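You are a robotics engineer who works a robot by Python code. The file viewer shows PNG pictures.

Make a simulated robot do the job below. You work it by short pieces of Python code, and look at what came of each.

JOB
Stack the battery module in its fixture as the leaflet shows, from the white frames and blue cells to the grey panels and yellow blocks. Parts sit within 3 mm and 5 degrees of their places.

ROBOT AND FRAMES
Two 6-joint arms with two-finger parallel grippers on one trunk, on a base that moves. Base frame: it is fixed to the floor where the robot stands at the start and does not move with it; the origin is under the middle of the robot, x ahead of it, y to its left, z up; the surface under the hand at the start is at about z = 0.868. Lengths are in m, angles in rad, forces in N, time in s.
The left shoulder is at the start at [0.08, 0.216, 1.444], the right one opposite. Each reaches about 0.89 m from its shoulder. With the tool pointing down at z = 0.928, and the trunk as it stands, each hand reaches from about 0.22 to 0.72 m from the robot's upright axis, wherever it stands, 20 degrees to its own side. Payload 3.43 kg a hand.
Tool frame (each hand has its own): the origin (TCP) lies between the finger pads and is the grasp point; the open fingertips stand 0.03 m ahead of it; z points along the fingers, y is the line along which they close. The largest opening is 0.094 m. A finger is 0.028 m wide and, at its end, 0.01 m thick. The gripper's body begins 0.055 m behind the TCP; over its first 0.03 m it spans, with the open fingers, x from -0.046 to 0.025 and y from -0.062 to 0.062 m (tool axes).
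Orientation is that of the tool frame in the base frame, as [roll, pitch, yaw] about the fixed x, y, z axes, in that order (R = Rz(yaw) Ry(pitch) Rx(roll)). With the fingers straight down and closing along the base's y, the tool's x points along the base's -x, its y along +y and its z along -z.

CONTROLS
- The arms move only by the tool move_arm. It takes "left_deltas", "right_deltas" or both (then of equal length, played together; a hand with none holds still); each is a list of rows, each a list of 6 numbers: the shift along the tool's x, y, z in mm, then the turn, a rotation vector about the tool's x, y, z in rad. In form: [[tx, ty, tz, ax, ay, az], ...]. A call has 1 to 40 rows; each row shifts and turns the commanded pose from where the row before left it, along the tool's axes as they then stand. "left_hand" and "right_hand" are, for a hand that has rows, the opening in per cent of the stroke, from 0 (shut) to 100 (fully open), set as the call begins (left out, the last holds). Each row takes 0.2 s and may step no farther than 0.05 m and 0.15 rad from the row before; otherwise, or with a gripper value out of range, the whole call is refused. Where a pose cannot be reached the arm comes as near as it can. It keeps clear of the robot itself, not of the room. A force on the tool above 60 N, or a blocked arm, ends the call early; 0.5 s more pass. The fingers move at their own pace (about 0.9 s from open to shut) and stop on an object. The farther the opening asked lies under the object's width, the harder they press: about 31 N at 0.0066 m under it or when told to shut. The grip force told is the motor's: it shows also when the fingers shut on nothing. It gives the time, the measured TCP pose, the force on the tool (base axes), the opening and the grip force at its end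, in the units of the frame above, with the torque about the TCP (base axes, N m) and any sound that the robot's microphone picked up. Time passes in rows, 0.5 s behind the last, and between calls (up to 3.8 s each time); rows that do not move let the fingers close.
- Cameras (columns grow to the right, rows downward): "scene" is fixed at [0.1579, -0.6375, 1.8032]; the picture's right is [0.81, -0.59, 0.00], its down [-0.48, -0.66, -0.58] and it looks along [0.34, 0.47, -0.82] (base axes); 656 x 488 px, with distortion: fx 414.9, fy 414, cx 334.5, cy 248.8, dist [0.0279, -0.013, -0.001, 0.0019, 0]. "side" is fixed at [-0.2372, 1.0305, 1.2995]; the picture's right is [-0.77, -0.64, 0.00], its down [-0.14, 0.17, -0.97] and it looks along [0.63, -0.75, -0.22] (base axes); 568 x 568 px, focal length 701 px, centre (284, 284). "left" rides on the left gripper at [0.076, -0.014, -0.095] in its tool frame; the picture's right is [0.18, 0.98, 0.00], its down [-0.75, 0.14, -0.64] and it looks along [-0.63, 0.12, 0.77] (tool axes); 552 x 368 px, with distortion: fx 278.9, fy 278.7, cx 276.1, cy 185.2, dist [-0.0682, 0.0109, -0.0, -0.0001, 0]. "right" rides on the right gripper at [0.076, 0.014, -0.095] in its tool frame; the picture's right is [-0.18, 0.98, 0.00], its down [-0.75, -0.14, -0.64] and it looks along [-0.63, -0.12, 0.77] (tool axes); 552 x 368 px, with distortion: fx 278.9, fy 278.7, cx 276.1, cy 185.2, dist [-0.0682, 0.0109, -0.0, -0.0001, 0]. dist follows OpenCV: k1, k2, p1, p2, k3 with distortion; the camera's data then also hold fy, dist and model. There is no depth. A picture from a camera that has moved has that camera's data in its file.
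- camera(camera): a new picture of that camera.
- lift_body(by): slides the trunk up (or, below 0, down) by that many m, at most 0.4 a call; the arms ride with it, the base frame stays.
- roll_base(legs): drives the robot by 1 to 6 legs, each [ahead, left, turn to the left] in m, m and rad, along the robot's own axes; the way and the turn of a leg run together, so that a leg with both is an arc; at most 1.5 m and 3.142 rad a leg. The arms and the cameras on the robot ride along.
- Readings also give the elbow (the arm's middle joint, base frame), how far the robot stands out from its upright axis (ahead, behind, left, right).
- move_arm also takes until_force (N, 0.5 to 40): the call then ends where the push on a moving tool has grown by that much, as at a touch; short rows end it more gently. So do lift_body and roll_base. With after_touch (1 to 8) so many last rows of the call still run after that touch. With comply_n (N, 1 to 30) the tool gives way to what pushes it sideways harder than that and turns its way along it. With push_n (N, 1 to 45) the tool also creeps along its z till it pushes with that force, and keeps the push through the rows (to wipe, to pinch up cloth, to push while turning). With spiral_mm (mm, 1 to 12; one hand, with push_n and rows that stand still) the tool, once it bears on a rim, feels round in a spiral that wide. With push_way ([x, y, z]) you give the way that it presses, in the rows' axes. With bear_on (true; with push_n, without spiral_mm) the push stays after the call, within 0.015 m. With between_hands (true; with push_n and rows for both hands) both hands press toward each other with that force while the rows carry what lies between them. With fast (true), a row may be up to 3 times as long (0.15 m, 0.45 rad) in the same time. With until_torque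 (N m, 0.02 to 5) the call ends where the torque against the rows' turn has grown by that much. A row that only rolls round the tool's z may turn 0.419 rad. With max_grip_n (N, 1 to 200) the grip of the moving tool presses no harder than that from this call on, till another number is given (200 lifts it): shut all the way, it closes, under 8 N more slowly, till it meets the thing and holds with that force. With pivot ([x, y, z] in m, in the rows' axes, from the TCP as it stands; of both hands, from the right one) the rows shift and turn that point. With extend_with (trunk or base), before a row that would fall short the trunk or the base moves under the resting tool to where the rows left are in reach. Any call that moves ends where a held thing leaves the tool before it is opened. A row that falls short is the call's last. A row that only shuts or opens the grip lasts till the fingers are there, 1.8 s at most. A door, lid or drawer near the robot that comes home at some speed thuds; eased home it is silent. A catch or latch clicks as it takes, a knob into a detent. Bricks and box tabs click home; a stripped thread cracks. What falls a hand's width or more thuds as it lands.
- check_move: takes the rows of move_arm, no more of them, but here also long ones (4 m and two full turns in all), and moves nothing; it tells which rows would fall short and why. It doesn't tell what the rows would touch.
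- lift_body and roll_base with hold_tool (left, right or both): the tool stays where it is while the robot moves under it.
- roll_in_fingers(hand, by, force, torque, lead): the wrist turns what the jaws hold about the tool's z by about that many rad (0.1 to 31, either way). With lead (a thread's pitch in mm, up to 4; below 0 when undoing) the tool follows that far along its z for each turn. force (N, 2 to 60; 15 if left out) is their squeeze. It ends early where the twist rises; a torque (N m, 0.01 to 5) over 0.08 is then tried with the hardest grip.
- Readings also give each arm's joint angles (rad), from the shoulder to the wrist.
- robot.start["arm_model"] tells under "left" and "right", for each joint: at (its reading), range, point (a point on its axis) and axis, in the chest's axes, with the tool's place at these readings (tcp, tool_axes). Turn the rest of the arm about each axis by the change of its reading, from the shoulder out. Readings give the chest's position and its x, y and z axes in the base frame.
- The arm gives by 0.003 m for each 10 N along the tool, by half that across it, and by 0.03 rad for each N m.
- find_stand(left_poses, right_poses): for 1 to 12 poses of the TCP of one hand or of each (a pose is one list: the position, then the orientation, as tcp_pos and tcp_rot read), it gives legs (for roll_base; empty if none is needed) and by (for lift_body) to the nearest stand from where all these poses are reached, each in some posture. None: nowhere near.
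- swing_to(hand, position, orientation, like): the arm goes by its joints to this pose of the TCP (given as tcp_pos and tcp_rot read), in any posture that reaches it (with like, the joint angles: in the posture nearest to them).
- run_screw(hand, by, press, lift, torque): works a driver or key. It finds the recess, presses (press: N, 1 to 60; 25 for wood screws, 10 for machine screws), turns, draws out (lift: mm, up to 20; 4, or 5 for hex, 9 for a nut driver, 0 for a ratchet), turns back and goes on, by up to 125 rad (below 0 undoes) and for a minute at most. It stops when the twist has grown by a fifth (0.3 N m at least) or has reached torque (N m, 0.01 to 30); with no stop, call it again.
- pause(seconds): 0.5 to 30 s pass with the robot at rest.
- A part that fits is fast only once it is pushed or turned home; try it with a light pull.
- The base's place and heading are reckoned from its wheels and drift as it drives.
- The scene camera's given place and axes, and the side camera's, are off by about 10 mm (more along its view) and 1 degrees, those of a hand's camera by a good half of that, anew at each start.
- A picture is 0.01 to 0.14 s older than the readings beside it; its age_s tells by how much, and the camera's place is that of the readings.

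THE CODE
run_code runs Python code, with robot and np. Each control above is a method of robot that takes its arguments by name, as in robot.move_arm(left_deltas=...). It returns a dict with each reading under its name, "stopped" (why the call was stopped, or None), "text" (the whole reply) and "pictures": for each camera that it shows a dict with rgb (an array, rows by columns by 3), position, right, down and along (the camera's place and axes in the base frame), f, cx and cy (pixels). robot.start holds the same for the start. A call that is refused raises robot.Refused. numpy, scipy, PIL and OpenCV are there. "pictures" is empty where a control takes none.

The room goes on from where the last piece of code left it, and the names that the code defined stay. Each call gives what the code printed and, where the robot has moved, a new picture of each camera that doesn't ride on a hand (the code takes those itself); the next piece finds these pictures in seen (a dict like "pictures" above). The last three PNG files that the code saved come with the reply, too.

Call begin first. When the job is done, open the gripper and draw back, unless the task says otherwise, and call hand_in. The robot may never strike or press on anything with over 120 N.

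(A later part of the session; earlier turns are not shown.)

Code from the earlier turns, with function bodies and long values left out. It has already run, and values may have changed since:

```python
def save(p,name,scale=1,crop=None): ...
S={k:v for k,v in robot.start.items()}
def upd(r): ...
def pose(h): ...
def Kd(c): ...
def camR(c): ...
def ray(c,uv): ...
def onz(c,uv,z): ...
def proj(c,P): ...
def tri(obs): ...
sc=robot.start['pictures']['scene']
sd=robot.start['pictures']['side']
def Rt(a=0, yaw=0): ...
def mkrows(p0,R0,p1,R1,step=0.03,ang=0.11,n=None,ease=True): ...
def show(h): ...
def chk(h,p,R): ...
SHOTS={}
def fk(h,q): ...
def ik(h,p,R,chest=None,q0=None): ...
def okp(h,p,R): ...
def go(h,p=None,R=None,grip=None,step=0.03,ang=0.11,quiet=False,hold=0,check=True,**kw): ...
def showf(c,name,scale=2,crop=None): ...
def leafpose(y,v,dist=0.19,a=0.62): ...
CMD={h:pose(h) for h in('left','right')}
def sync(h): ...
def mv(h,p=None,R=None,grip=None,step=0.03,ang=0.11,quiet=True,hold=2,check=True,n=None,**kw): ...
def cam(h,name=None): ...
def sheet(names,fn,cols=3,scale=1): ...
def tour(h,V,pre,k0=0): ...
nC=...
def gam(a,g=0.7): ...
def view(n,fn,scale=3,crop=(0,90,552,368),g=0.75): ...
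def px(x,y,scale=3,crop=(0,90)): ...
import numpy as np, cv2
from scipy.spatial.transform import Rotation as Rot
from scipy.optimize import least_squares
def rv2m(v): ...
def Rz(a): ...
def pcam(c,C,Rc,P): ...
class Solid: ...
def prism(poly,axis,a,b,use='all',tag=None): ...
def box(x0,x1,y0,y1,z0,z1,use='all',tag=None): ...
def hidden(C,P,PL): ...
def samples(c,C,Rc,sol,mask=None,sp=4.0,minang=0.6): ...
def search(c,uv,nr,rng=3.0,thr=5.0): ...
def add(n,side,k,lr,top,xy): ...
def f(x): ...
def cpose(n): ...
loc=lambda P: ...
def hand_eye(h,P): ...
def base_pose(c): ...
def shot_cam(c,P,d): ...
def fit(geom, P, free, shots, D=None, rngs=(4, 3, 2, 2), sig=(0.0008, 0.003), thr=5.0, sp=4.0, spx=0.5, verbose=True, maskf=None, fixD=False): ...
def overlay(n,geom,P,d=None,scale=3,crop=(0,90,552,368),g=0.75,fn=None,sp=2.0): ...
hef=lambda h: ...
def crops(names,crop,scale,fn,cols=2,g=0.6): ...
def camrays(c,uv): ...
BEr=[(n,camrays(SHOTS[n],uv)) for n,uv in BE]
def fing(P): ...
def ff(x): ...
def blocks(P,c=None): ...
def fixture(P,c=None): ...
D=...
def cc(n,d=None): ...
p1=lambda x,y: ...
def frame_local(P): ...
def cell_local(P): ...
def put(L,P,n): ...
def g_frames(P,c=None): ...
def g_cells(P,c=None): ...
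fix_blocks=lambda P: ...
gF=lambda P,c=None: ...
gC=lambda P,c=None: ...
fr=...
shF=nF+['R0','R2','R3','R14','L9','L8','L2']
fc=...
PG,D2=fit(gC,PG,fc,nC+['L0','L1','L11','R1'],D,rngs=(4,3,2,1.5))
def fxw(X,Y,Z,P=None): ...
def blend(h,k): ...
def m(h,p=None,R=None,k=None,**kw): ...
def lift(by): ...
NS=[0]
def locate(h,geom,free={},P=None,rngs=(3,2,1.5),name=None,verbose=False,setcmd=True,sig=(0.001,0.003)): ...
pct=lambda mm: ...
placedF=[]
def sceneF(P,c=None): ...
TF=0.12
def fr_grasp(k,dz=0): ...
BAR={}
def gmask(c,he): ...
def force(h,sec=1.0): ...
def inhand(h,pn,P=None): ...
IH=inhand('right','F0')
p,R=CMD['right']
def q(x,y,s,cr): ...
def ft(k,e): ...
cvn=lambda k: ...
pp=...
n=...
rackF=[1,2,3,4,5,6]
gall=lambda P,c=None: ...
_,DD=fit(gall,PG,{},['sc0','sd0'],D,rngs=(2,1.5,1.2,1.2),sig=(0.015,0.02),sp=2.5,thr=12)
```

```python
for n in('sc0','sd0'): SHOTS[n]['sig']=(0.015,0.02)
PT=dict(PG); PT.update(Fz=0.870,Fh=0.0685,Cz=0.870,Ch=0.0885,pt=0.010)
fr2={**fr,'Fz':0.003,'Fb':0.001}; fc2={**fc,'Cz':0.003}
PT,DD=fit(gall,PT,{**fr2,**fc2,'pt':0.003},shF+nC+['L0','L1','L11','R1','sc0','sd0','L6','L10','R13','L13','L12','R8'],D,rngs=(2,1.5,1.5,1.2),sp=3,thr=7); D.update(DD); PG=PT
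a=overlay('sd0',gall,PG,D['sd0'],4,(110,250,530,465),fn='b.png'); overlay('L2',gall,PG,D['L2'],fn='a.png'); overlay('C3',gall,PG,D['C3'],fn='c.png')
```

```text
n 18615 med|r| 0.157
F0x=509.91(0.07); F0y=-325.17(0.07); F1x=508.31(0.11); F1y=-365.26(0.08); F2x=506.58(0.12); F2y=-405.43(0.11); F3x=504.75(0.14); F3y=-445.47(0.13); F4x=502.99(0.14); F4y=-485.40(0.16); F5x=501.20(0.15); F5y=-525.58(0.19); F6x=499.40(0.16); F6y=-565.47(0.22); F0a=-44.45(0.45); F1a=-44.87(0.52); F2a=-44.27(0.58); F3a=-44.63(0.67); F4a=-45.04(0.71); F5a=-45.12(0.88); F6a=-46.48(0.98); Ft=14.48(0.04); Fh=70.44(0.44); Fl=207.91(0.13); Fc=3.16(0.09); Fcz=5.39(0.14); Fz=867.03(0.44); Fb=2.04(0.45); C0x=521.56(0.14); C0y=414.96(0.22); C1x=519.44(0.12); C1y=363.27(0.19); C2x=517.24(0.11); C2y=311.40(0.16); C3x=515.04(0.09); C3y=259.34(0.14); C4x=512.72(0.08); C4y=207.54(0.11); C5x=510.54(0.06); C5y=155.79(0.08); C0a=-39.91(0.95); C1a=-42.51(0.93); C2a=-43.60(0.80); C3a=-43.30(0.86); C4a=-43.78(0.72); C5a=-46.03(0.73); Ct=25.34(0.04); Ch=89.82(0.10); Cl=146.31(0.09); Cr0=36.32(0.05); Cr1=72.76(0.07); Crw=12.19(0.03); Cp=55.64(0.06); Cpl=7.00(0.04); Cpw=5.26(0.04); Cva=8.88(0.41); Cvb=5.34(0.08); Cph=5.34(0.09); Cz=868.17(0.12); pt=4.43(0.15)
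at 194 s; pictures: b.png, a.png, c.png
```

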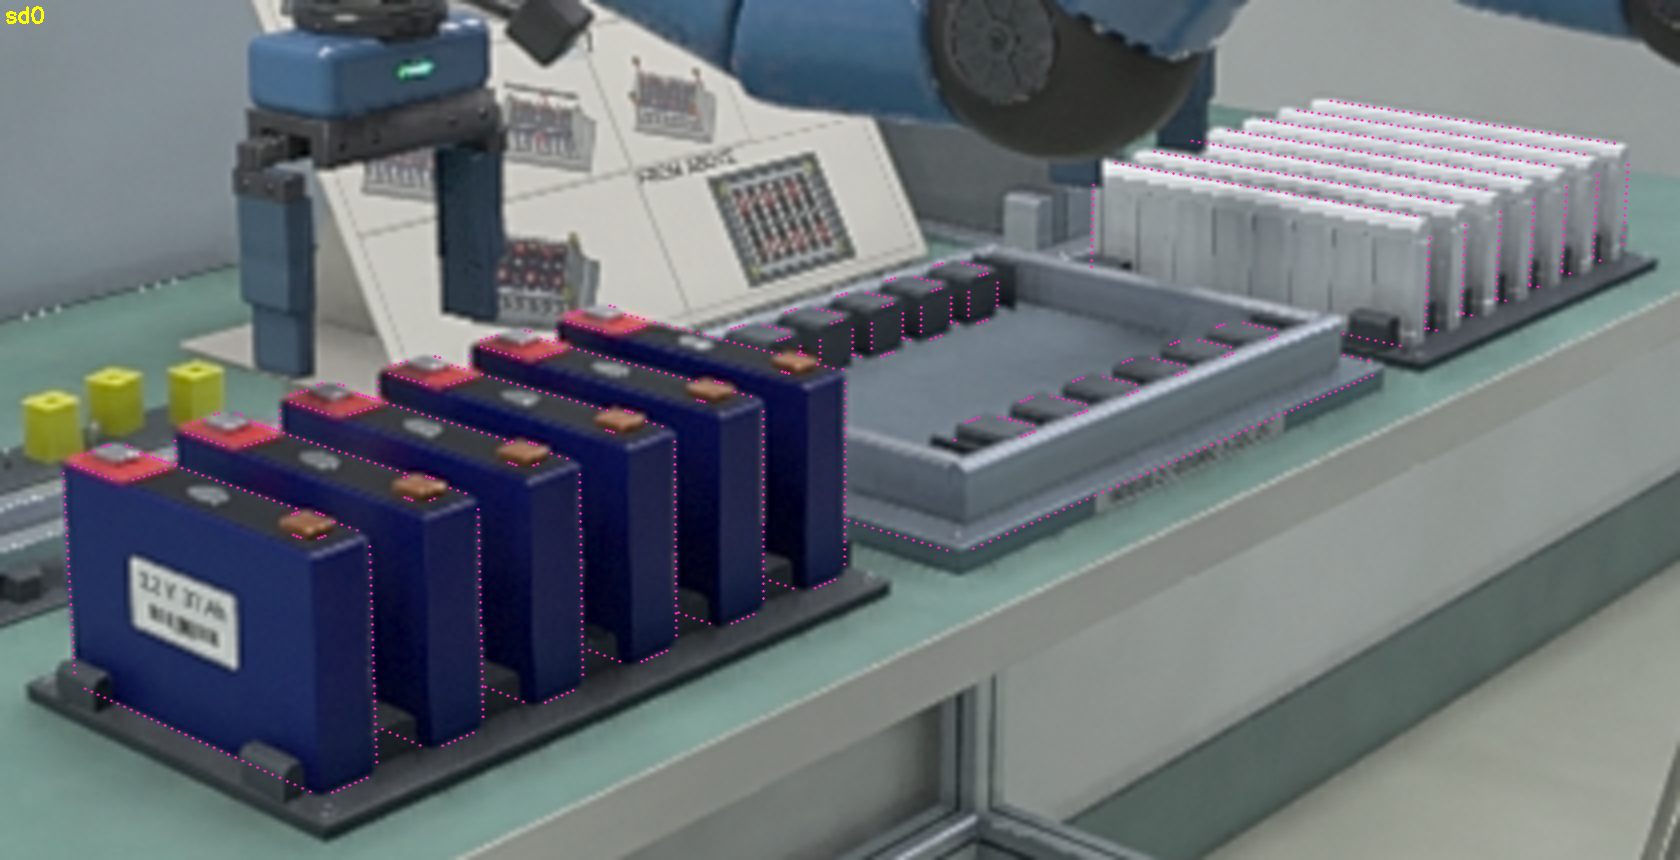

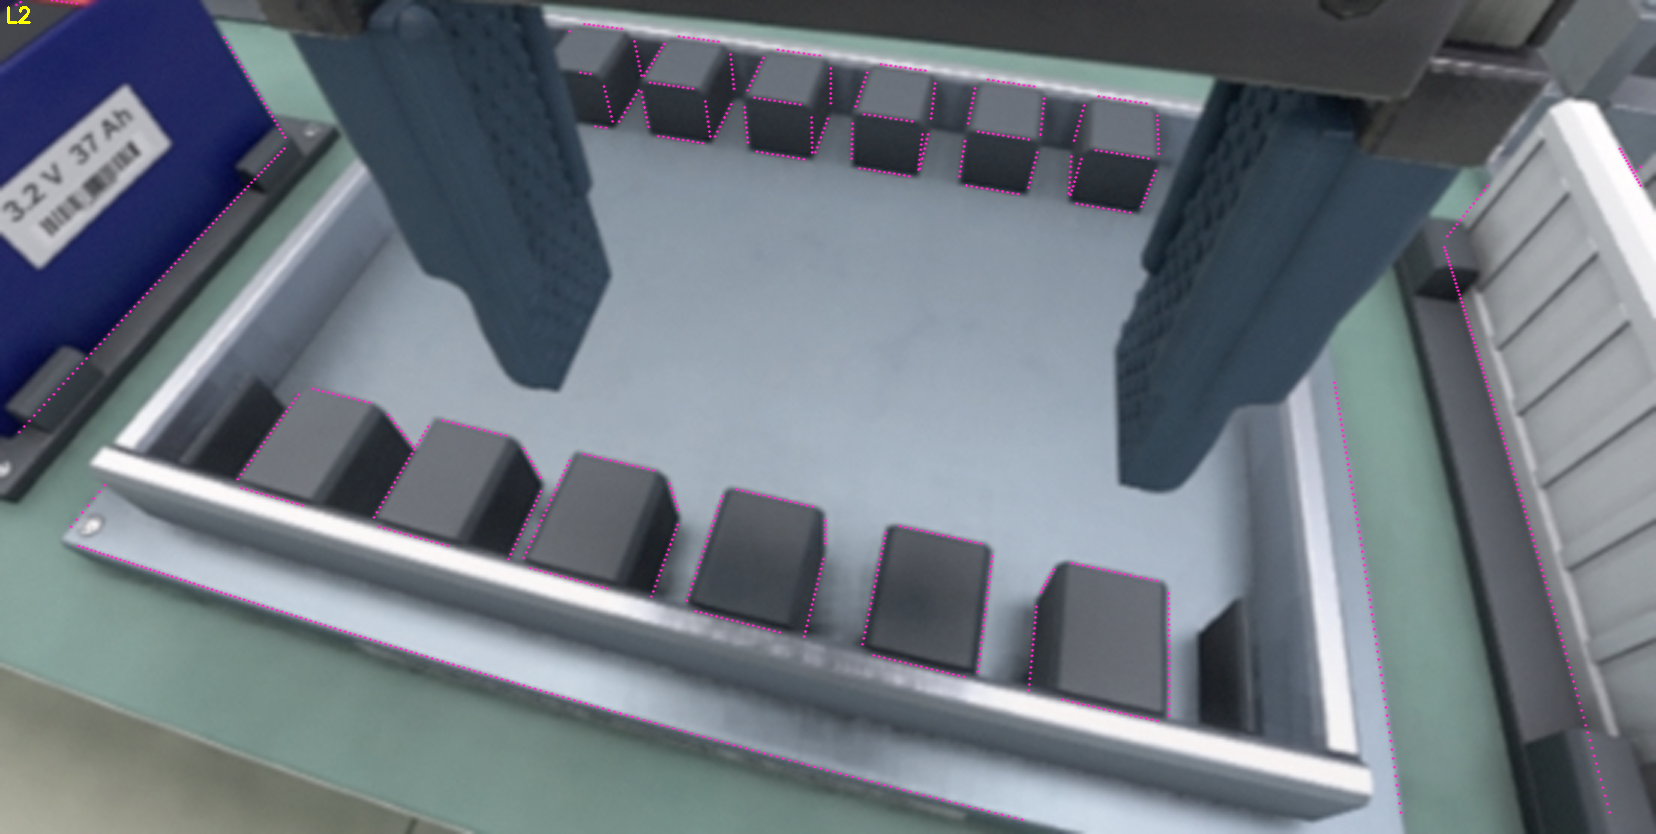

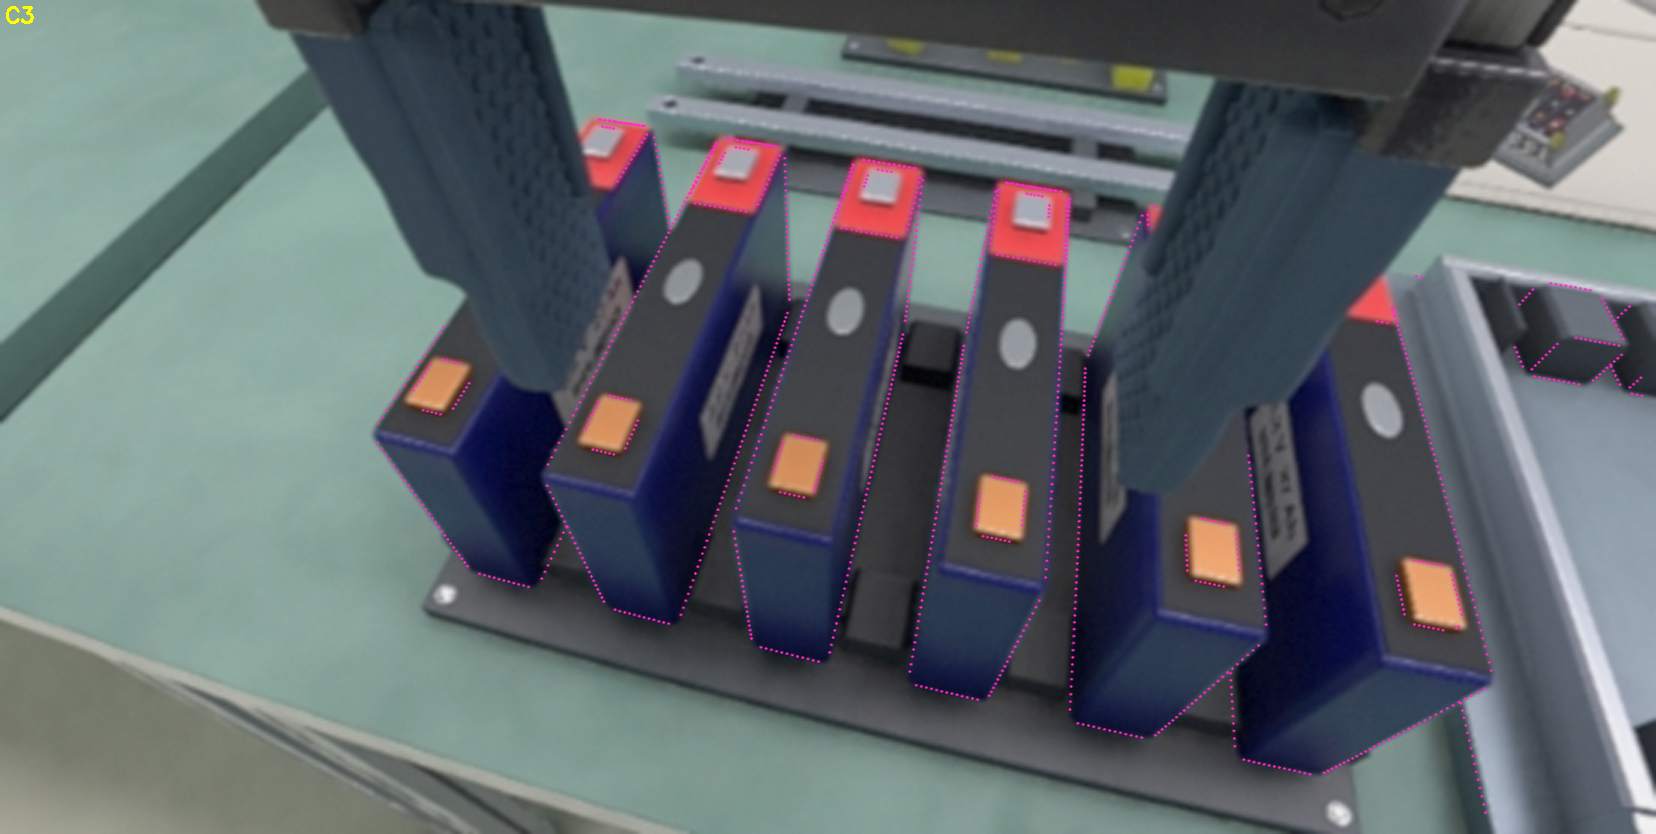

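```python
PG['Fz']=0.868; PG['Fh']=0.0695; PG['Cz']=0.868
DK=[f'd{i}' for i in range(6)]; IK_=['ix','iy','iz','ir','ip','iw']
for k in DK+IK_: PG[k]=0.0
_shot_cam=shot_cam
def shot_cam(c,P,d):
    if c.get('link'): d=d+np.array([P[k] for k in DK])
    return _shot_cam(c,P,d)
HELD={}
def held_pose(P,bp,ih):
    d=np.array([P[k] for k in DK]); p=bp[0]+d[:3]; R=rv2m(d[3:])@bp[1]
    t=ih[0]+ih[1]@np.array([P['ix'],P['iy'],P['iz']]); Ro=ih[1]@rv2m([P['ir'],P['ip'],P['iw']])
    return p+R@t,R@Ro,(t,Ro),(p,R)
def tool_solids(p,R,gap):
    g=gap/2; B=[box(-0.046,0.025,-0.062,0.062,-0.2,-0.055,use=None)]
    for s in(1,-1): B+=[box(-0.015,0.015,s*g,s*(g+0.011),0.0,0.031,use=None),box(-0.016,0.016,s*g,s*(g+0.016),-0.056,0.009,use=None)]
    return [b.tf(R,p) for b in B]
def armmask(c):
    m_=np.zeros(c['rgb'].shape[:2],np.uint8); C,Rc=_shot_cam(c,PG,c['d0'])
    for a,b,rad in c['arms']:
        for t in np.linspace(0,1,25):
            X=a+(b-a)*t; z=(X-C)@Rc[:,2]
            if z>0.1: u=pcam(c,C,Rc,X[None])[0]; cv2.circle(m_,(int(u[0]),int(u[1])),int(rad*c['f']/z*1.1),1,-1)
    return m_>0
def fixedshot(nm,name):
    c=cam(nm,name); c['sig']=(1e-7,1e-7); d=D['sc0' if nm=='scene' else 'sd0']; C,Rc=_shot_cam(c,PG,d)
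    c['position']=C; c['right'],c['down'],c['along']=Rc.T; c['d0']=np.zeros(6); c['sig']=(0.0003,0.0003); A=[]
    for h,sy in(('left',1),('right',-1)):
        p,R=pose(h); w=p-R[:,2]*0.205; e=np.array(S[h+'_elbow']); sh=np.array(S['chest position'])+[0.08,sy*0.216,0]
        A+=[(sh,e,0.075),(e,w,0.062),(w,p-R[:,2]*0.09,0.055),(p+R@[0.04,0,-0.13],p+R@[0.08,0,-0.105],0.028)]
    c['arms']=A; c['mask']=armmask(c); return c
def measure(h,scene,local,fixed=('side','scene'),isig=(0.0015,0.0003,0.0015,0.003,0.008,0.003),rngs=(3,2,1.5),sig=(0.001,0.003),upd_=True,extra_free={},thr=6):
    NS[0]+=1; n=f's{NS[0]}'; c=cam(h,n); c['bp']=bp=CMD[h]; c['link']=True; c['sig']=(1e-7,1e-7); ih=HELD[h]; shots=[n]
    for f_ in fixed: fixedshot(f_,n+f_); shots.append(n+f_)
    st=scene(PG); gap=c['gap']
    def geom(P,c=None):
        t,R,_,(p,Rr)=held_pose(P,bp,ih)
        return [s.tf(R,t) for s in local(P)]+st+(tool_solids(p,Rr,gap) if c is not None and c['name'] in('scene','side') else [])
    geom.pershot=True
    free={**dict(zip(DK,np.repeat(sig,3))),**dict(zip(IK_,isig)),**extra_free}
    PP,DD=fit(geom,PG,free,shots,rngs=rngs,verbose=False,maskf=lambda c,m_:c.get('mask',m_),sp=3,thr=thr); D.update(DD)
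    t,R,ih2,est=held_pose(PP,bp,ih); measure.last=(n,geom,PP,shots); c['est']=est
    print(f'  {n} d',(np.array([PP[k] for k in DK])*1000).round(1),'ih',(np.array([PP[k] for k in IK_])*1000).round(1),'vs read',((est[0]-c['tcp'])*1000).round(1),'n,med',fit.last[0],round(float(fit.last[1]),2))
    print('     obj in fixture',((t-fxw(0,0,0))@Rz(PG['fa'])*1000).round(1),'rot mrad',(Rot.from_matrix(Rz(PG['fa']).T@R).as_rotvec()*1000).round(1))
    if upd_: CMD[h]=est; HELD[h]=ih2
    return t,R
def showm(crop_side=(230,230,470,410),crop_scene=(225,160,425,340)):
    n,geom,PP,shots=measure.last; overlay(n,geom,PP,D[n],fn='a.png'); ims=[]
    for s in shots[1:]:
        cr=crop_side if s.endswith('side') else crop_scene; ims.append(overlay(s,geom,PP,D[s],4,cr,sp=3))
    if ims: save(np.hstack(ims),'b.png')
def objto(h,t,R,**kw):
    ih=HELD[h]; Rr=R@ih[1].T; return m(h,t-Rr@ih[0],Rr,**kw)
def mk_ih(p,R,t,Ro):
    ti=R.T@(t-p); Ri=R.T@Ro
    # pads set y, roll and yaw
    y=np.array([0,np.sign(Ri[1,1]),0]); x=Ri[:,0]-y*(Ri[:,0]@y); x/=np.linalg.norm(x); ti[1]=0
    return ti,np.c_[x,y,np.cross(x,y)]
HELD['right']=mk_ih(np.array([0.5080,-0.3252,0.9412]),Rt(np.radians(7.5),-0.0445),np.array([PG['F0x'],PG['F0y'],0.868]),Rz(-0.0445)); print(HELD)
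FS=lambda k:(3-k)*PG['pitch']
RF=Rz(PG['fa'])
objto('right',fxw(0,FS(0),0.082),RF,step=0.035)
objto('right',fxw(0,FS(0),0.037),RF,step=0.015)
measure('right',sceneF,frame_local); showm()
```

```text
{'right': (array([0.0077, 0.    , 0.0728]), array([[-0.9914,  0.    , -0.1305],
       [ 0.    ,  1.    ,  0.    ],
       [ 0.1305,  0.    , -0.9914]]))}
  s5 d [-1.6  1.1 -1.4  3.7 -7.6  5.2] ih [ 0.3  0.2  0.5  3.1 -7.2 -0.4] vs read [ 0.5  0.3 -0. ] n,med 1104 0.14
     obj in fixture [ -0.8 126.1  36.1] rot mrad [  7.2 -14.6   4.7]
at 198 s; pictures: scene, side, a.png, b.png
```

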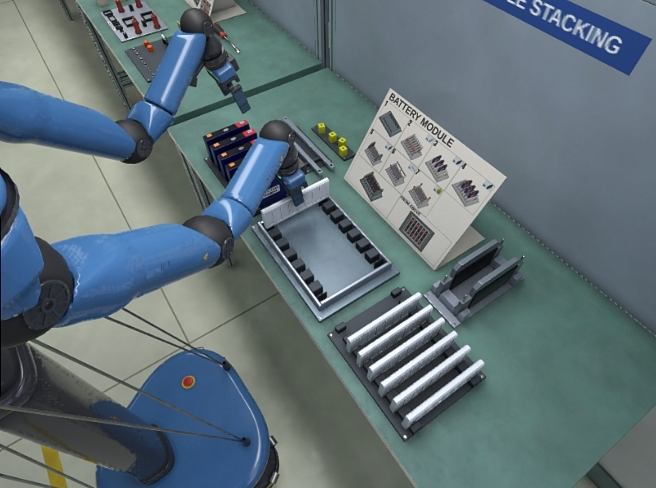

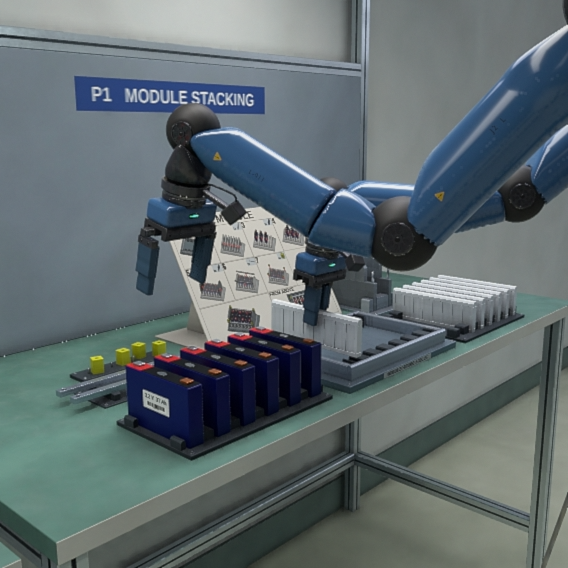

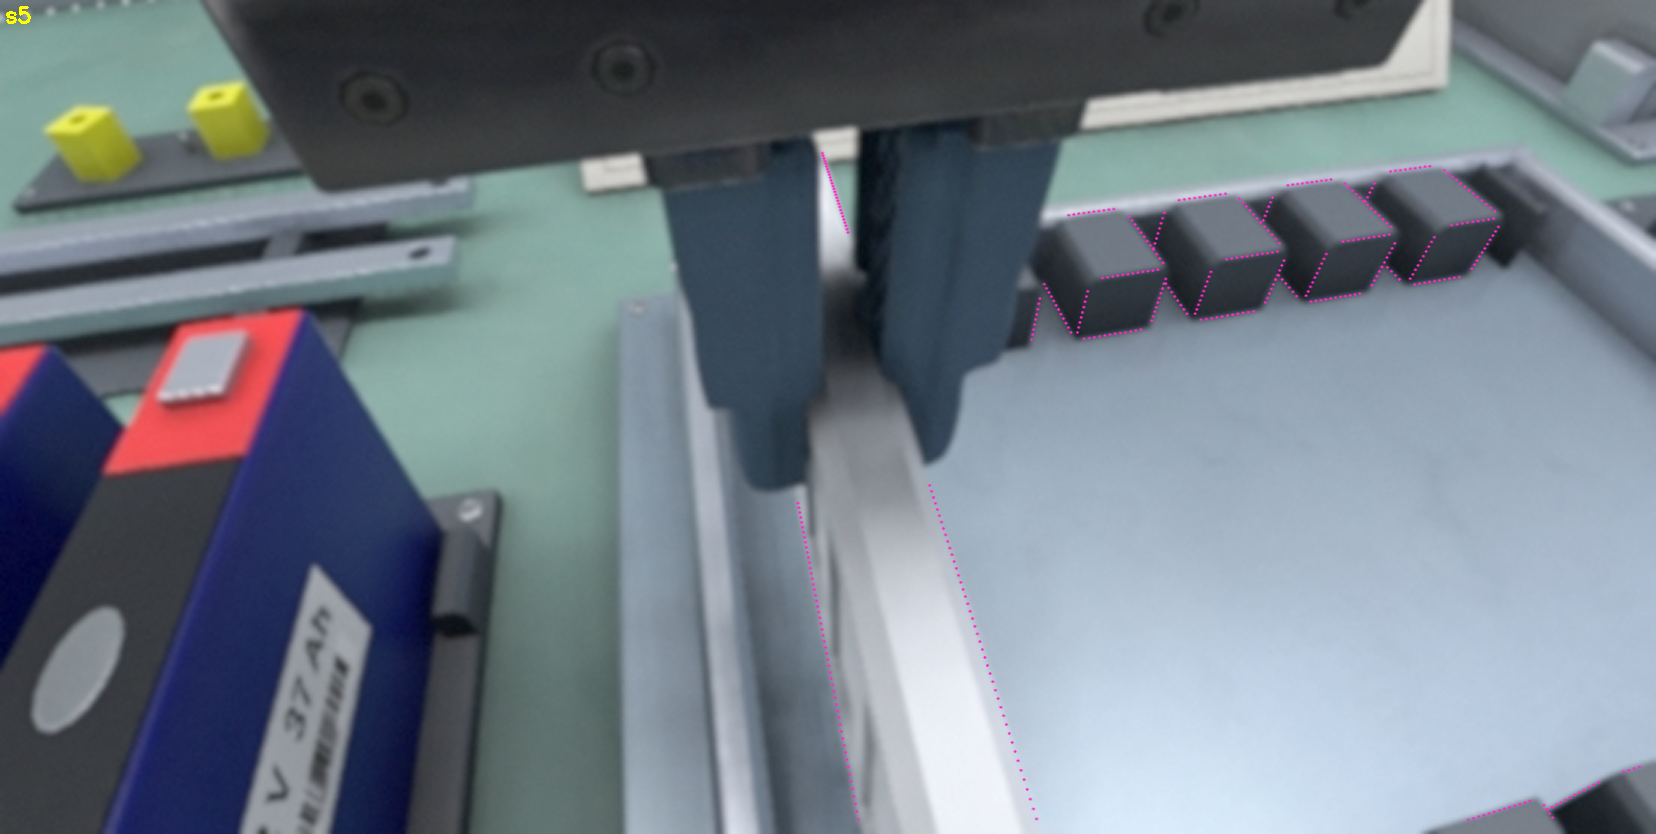

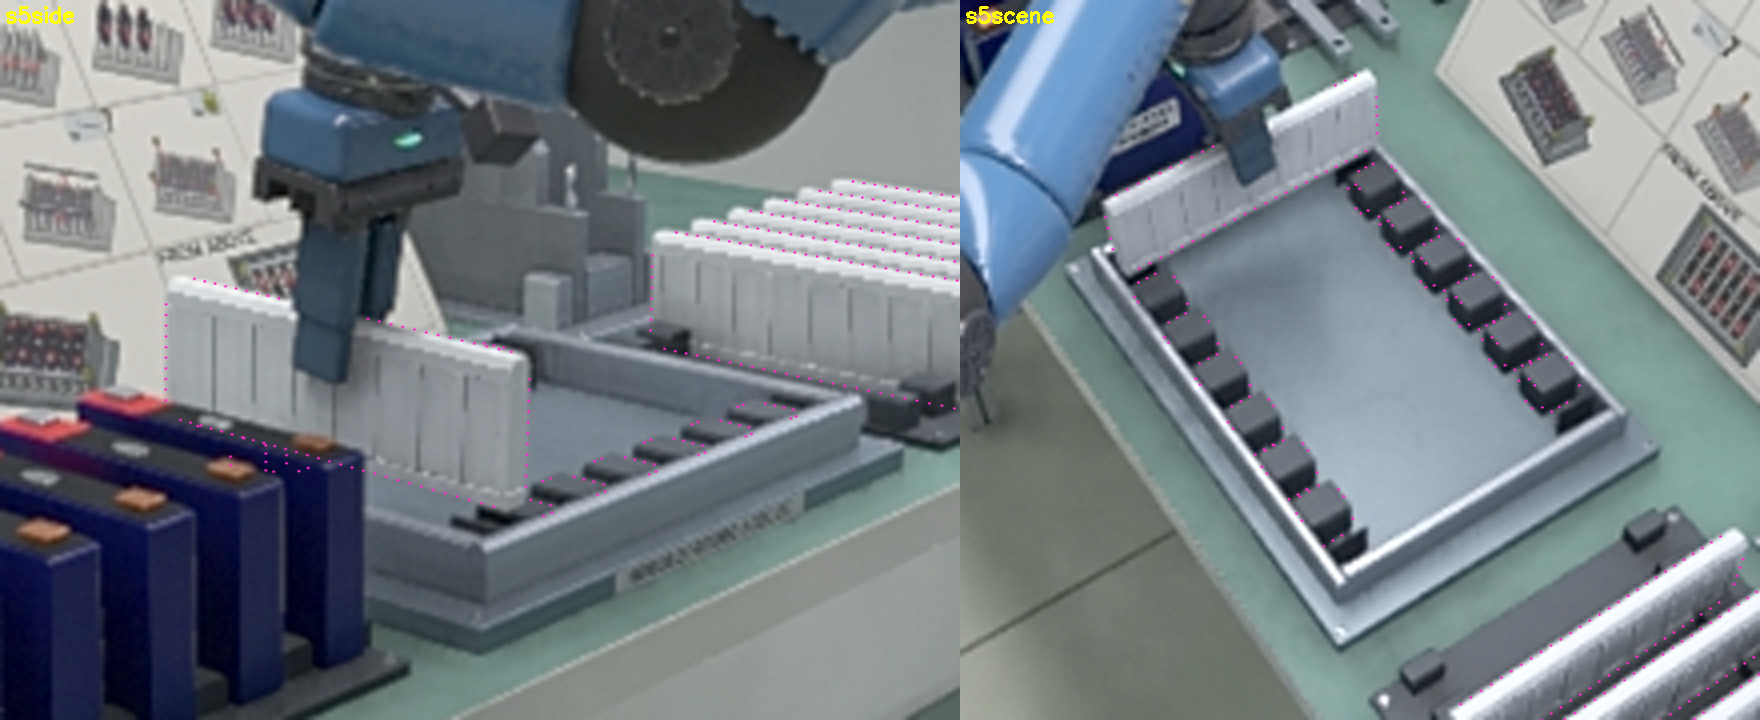

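```python
rackC=list(range(6)); placedC=[]
def sceneAll(P,c=None):
    L=frame_local(P); K=cell_local(P)
    return sum([put(L,P,f'F{k}') for k in rackF+placedF],[])+sum([put(K,P,f'C{k}') for k in rackC+placedC],[])+fix_blocks(P)
objto('right',fxw(0,FS(0),0.032),RF)
t,R=measure('right',sceneAll,frame_local)
objto('right',fxw(0,FS(0),0.031),RF)
f0=force('right'); print(f0)
r=objto('right',fxw(0,FS(0),0.012),RF,step=0.006,until_force=6); show('right')
if not r['stopped']:
    t,R=measure('right',sceneAll,frame_local); showm()
```

```text
s6 d [-0.3 -0.1 -1.3 -3.6 -2.7  5.2] ih [ 0.1  0.1  0.6 -0.8  3.5  0.1] vs read [-0.3 -0.1 -1. ] n,med 1741 0.18
     obj in fixture [  0.  124.3  31.3] rot mrad [-4.3  0.6  5.3]
[-0.1  0.9 -1.8]
right p [0.5348 0.0373 0.9608] rv(deg) [-0.48 -7.15 -2.51] F [-0.3, 0.4, -2.0] T [-0.01, -0.04, 0.0] gap 0.0133 gf 30.9 t 202.6
  s7 d [ 0.1 -0.1  1.5 -4.4  2.8 -2.6] ih [-0.2 -0.1  0.2 -1.6  0.2 -0.6] vs read [-0.9  1.1 -1.2] n,med 1725 0.17
     obj in fixture [ -0.2 124.1  13.7] rot mrad [-6.1  2.8 -3.2]
at 203 s; pictures: scene, side, a.png, b.png
```

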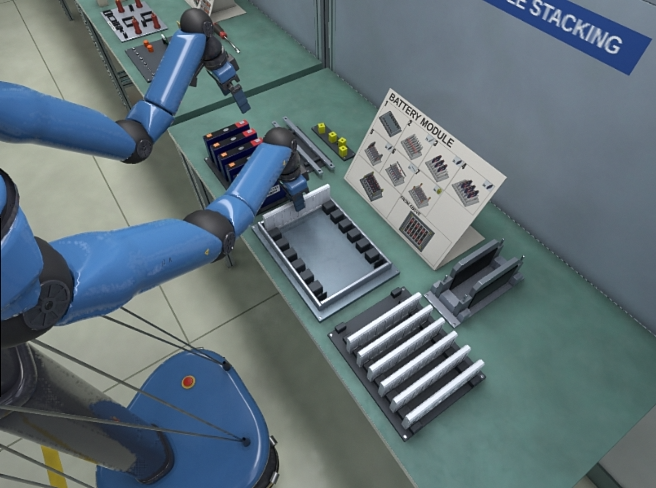

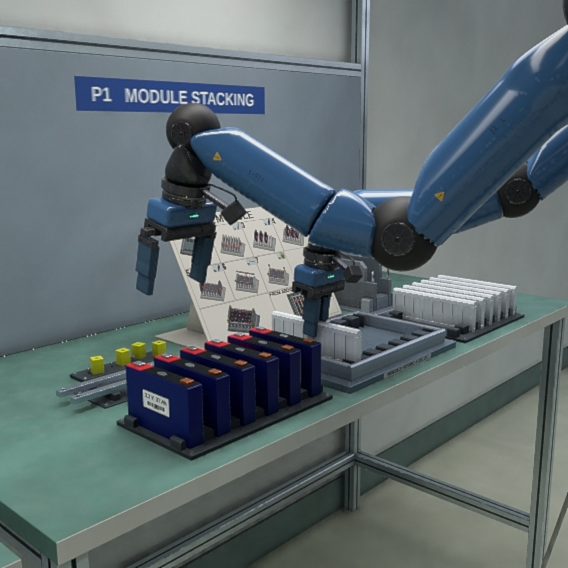

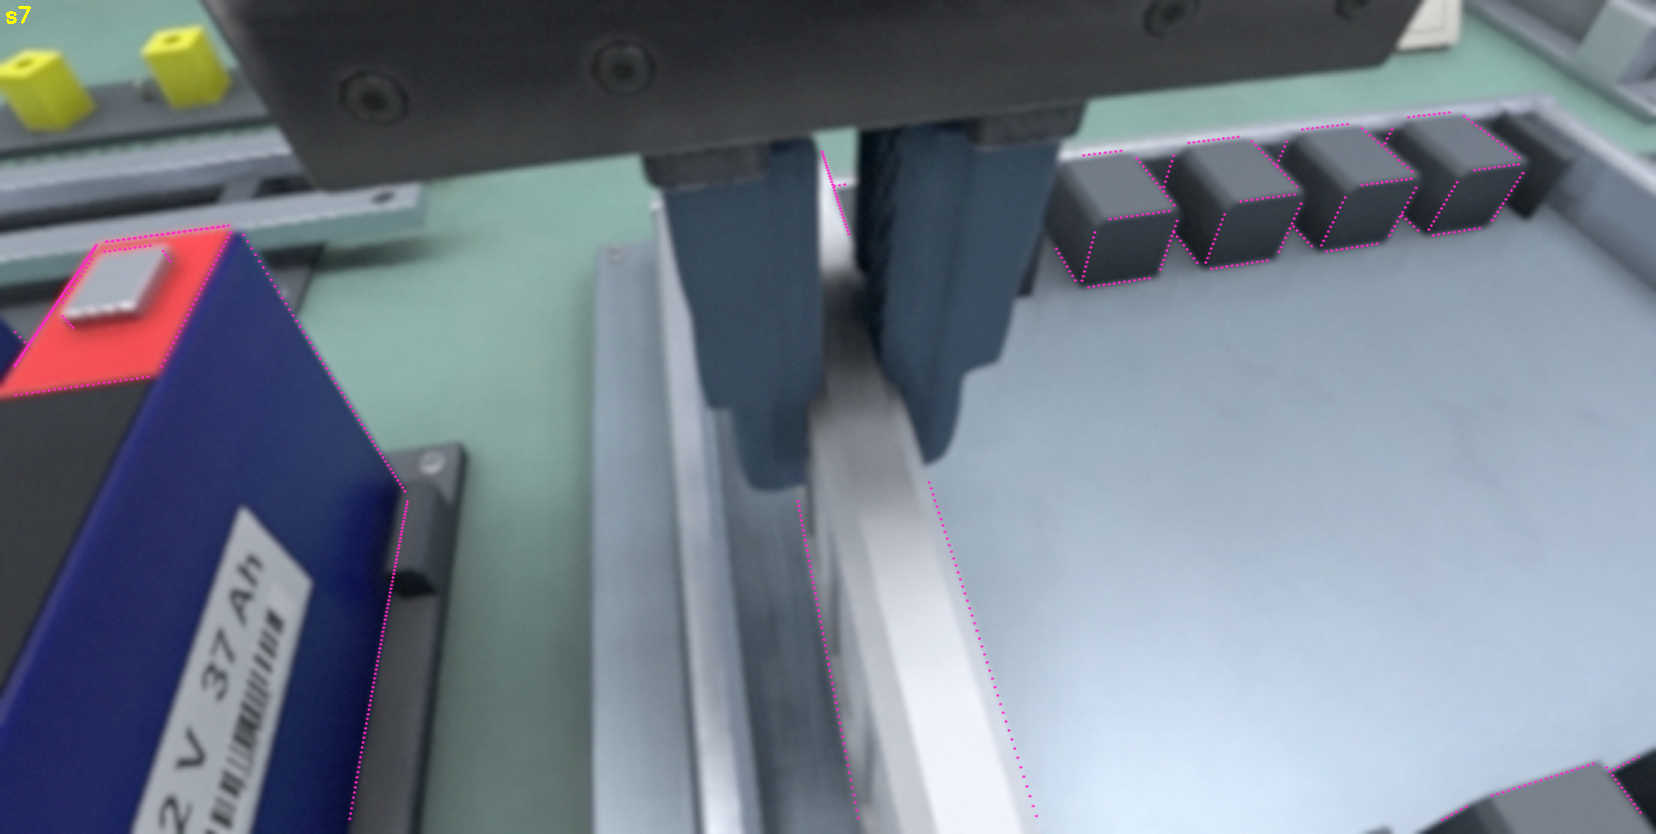

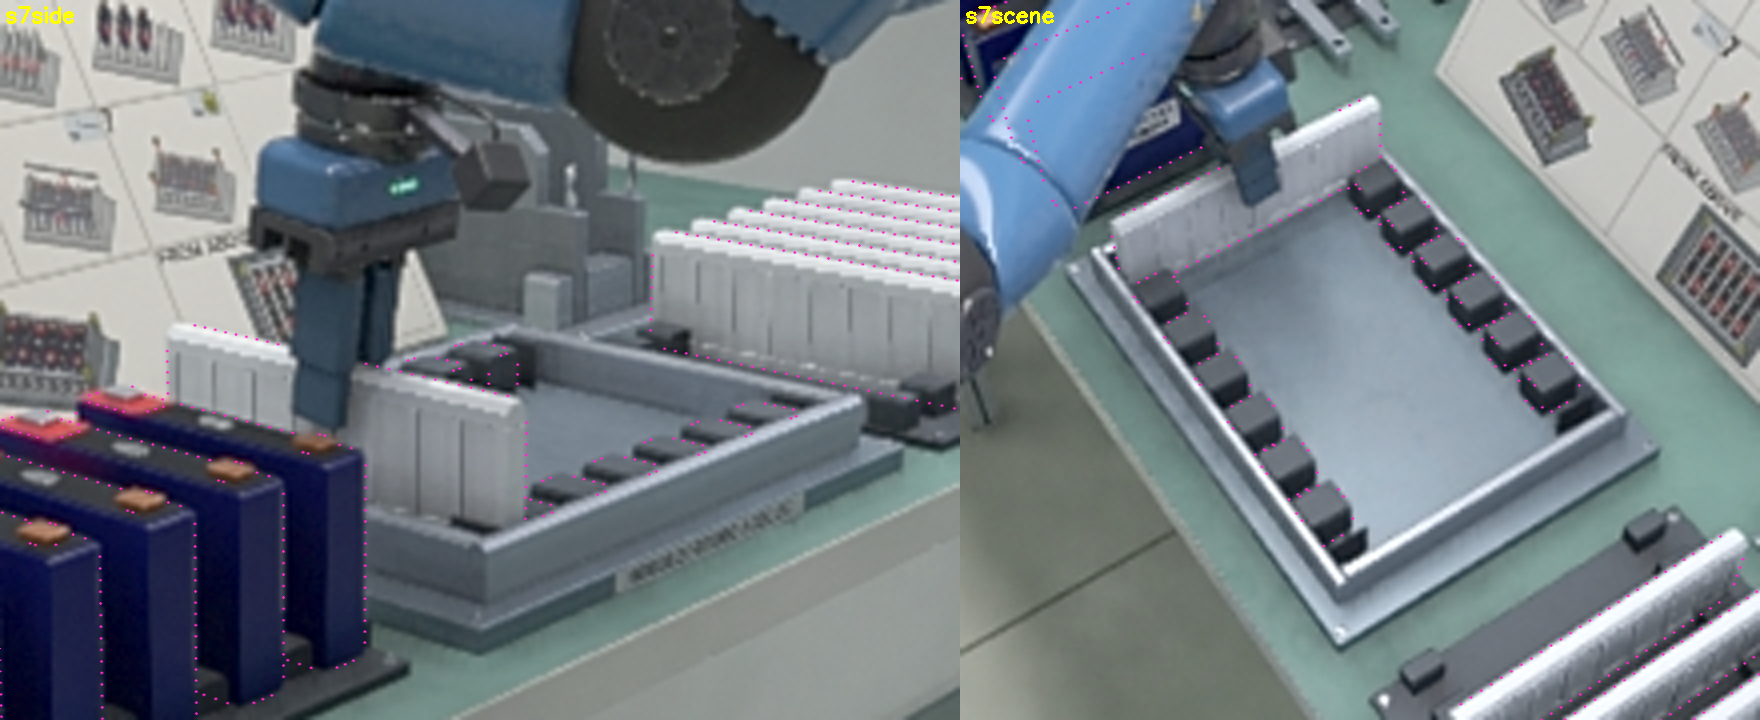

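```python
def objpose(h):
    p,R=CMD[h]; ih=HELD[h]; return p+R@ih[0],R@ih[1]
def infix(t): return ((t-fxw(0,0,0))@Rz(PG['fa'])*1000).round(1)
r=objto('right',fxw(0,FS(0),-0.004),RF,step=0.003,until_force=6); print(r['text']); print(infix(objpose('right')[0]))
t,R=measure('right',sceneAll,frame_local)
```

```text
STOPPED: stopped in row 8 (right hand): the force on the tool changed by as much as was asked; the commanded pose now lies on the row's line, as far along as the tool got
t: 204.8
left_tcp_pos: [0.5495, 0.3611, 1.1045]
left_tcp_rot: [-3.141, 0.251, -3.135]
left_force: [-0.2, -0.6, 0.5]
left_wrist_torque: [-0.01, 0.01, 0.0]
left_finger_gap: 0.0938
left_finger_force: 0.1
left_joint angles: [0.415, 0.592, 0.0, 1.525, 0.105, -1.883, -0.368]
left_elbow: [0.2305, 0.2423, 1.1724]
right_tcp_pos: [0.5339, 0.0377, 0.947]
right_tcp_rot: [3.141, 0.129, 3.096]
right_force: [-0.2, -0.1, -0.7]
right_wrist_torque: [0.0, -0.04, 0.03]
right_finger_gap: 0.0134
right_finger_force: 31.8
right_joint angles: [-0.583, 0.723, 0.0, 0.799, -0.077, -1.415, 0.639]
right_elbow: [0.2446, -0.1329, 1.2035]
right joints allow a turn about the tool's z of: [2.269, -3.491]
trunk travel left (down, up): [-0.782, 0.058]
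robot x, y, heading: [-0.0581, -0.0698, 0.004]
stands out: [0.64, 0.387, 0.489, 0.361]
chest position: [-0.0592, -0.0682, 1.4497]
chest axes: [[1.0, 0.0024, -0.0006], [-0.0024, 1.0, -0.0003], [0.0006, 0.0003, 1.0]]
stopped in row 8 (right hand): the force on the tool changed by as much as was asked; the commanded pose now lies on the row's line, as far along as the tool got
[  0.1 123.9   1.1]
  s8 d [-0.8  0.5 -1.1 -0.4 -3.3 -0.2] ih [ 0.1 -0.1  0.2 -2.2  2.2 -1. ] vs read [-0.8  0.5 -1.1] n,med 1628 0.17
     obj in fixture [ -0.3 124.2   0.2] rot mrad [-1.2 -2.7 -4.4]
at 205 s; pictures: scene, side
```

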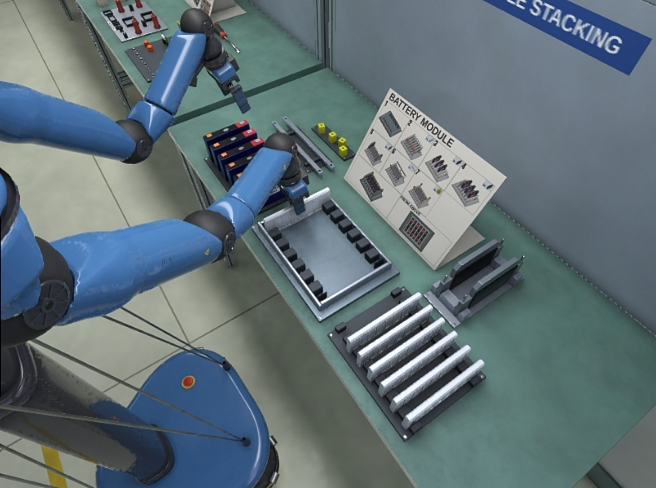

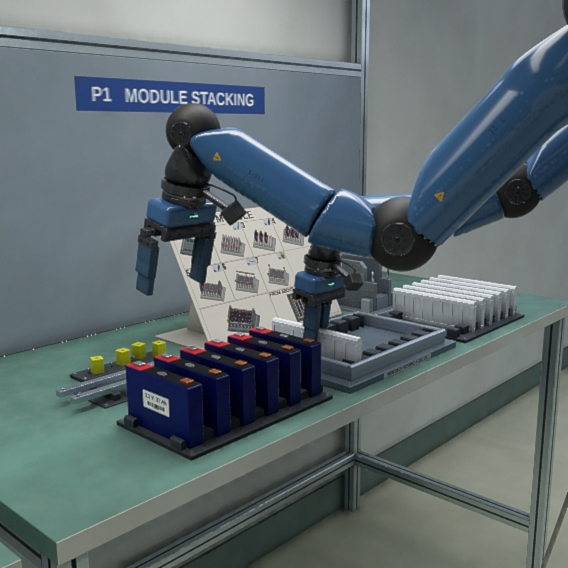

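```python
def setpart(n,t,a): PG[n+'x'],PG[n+'y'],PG[n+'z']=[float(v) for v in t]; PG[n+'a']=a
def up(h,dz,**kw): return m(h,CMD[h][0]+[0,0,dz],**kw)
def release_frame(k):
    m('right',grip=pct(26),hold=4); up('right',0.055,step=0.012)
    setpart(f'F{k}',fxw(0,FS(k),0),PG['fa']); placedF.append(k)
def fr_grasp(k,dz=0): return np.array([PG[f'F{k}x'],PG[f'F{k}y'],0.941+dz]),Rt(TF,PG[f'F{k}a'])
def pick_frame(k):
    h='right'
    m(h,*fr_grasp(k,0.058),grip=pct(26),step=0.04)
    m(h,*fr_grasp(k,0.042))
    locate(h,sceneAll); m(h,*fr_grasp(k,0.04)); locate(h,sceneAll,sig=(0.0006,0.002))
    r=m(h,*fr_grasp(k),step=0.012,until_force=8)
    if r['stopped']: raise RuntimeError('touch on the way down')
    m(h,grip=0,hold=5); show(h)
    assert 0.012<S['right_finger_gap']<0.015
    blend(h,0.3)
    HELD[h]=mk_ih(*CMD[h],np.array([PG[f'F{k}x'],PG[f'F{k}y'],0.868]),Rz(PG[f'F{k}a'])); rackF.remove(k)
    up(h,0.025,step=0.008); up(h,0.064,step=0.02); show(h)
def place_frame(k):
    h='right'
    objto(h,fxw(0,FS(k),0.083),RF,step=0.035)
    objto(h,fxw(0,FS(k),0.035),RF,step=0.015)
    for i in range(4):
        t,R=measure(h,sceneAll,frame_local,isig=(0.0015,0.0003,0.0015,0.003,0.008,0.003) if i==0 else (0.0005,0.0002,0.0005,0.001,0.003,0.001))
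        e=infix(t)-[0,FS(k)*1000,0]; rv=Rot.from_matrix(RF.T@R).as_rotvec()
        if i>0 and abs(e[0])<1.0 and abs(e[1])+abs(rv[2])*100<1.1: break
        objto(h,fxw(0,FS(k),0.032),RF)
    r=objto(h,fxw(0,FS(k),0.031),RF)
    r=objto(h,fxw(0,FS(k),-0.004),RF,step=0.004,until_force=6); show(h)
    t,R=measure(h,sceneAll,frame_local,isig=(0.0005,0.0002,0.0005,0.001,0.003,0.001))
    if infix(t)[2]>1.5: showm(); raise RuntimeError('not down')
release_frame(0)
pick_frame(1); place_frame(1); showm()
```

```text
s9 loc d [ 0.9 -0.2  0.2  2.   5.8 -0.5] vs reading [0.7 0.7 0.7] n,med 494 0.09
  s10 loc d [-0.3  0.5 -0.1 -2.9 -0.5 -0.9] vs reading [0.9 0.2 0.5] n,med 488 0.09
right p [ 0.5104 -0.3639  0.9386] rv(deg) [-0.25 -7.1  -2.5 ] F [0.6, -0.6, 0.6] T [-0.03, -0.02, -0.01] gap 0.0141 gf 31.3 t 217.3
right p [ 0.5087 -0.3635  1.0292] rv(deg) [-0.12 -7.1  -2.49] F [-0.1, -0.4, -1.5] T [0.01, -0.02, -0.01] gap 0.014 gf 31.2 t 221.0
  s11 d [ 2.   1.7  0.8 -3.9 -3.2 -1.3] ih [-2.4  0.   1.1 -3.3 -1.  -0.6] vs read [-0.4  1.1 -0.7] n,med 1605 0.14
     obj in fixture [-0.2 84.6 36.9] rot mrad [-7.  -4.3 -1.9]
  s12 d [-1.3 -0.4 -0.1  8.8  1.6 -1.8] ih [-0.1 -0.  -0.  -0.2  0.7 -0. ] vs read [-0.1  0.9 -1.1] n,med 1593 0.15
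     obj in fixture [-1.5 83.2 31.9] rot mrad [ 8.5  2.7 -1.8]
  s13 d [-0.2  0.5 -0.7 -4.6  1.4  6.7] ih [-0.3 -0.  -0.  -0.3  0.1 -0. ] vs read [ 1.   0.4 -0.2] n,med 1585 0.15
     obj in fixture [-0.6 83.2 31.3] rot mrad [-4.9  1.3  6.7]
STOPPED: stopped in row 12 (right hand): the force on the tool changed by as much as was asked; the commanded pose now lies on the row's line, as far along as the tool got
right p [ 0.5368 -0.0038  0.9458] rv(deg) [ 0.22 -7.05 -2.59] F [-0.3, 0.5, -2.3] T [-0.01, 0.0, 0.0] gap 0.014 gf 31.2 t 230.7
  s14 d [ 0.5  0.9 -0.4 -1.  -1.4 -0.7] ih [-0.1  0.   0.1 -0.2 -0.3 -0.5] vs read [ 0.5  0.9 -0.4] n,med 1620 0.15
     obj in fixture [ 0.1 83.7  0.3] rot mrad [ 1.6 -3.7 -3.3]
at 231 s; pictures: scene, side, a.png, b.png
```

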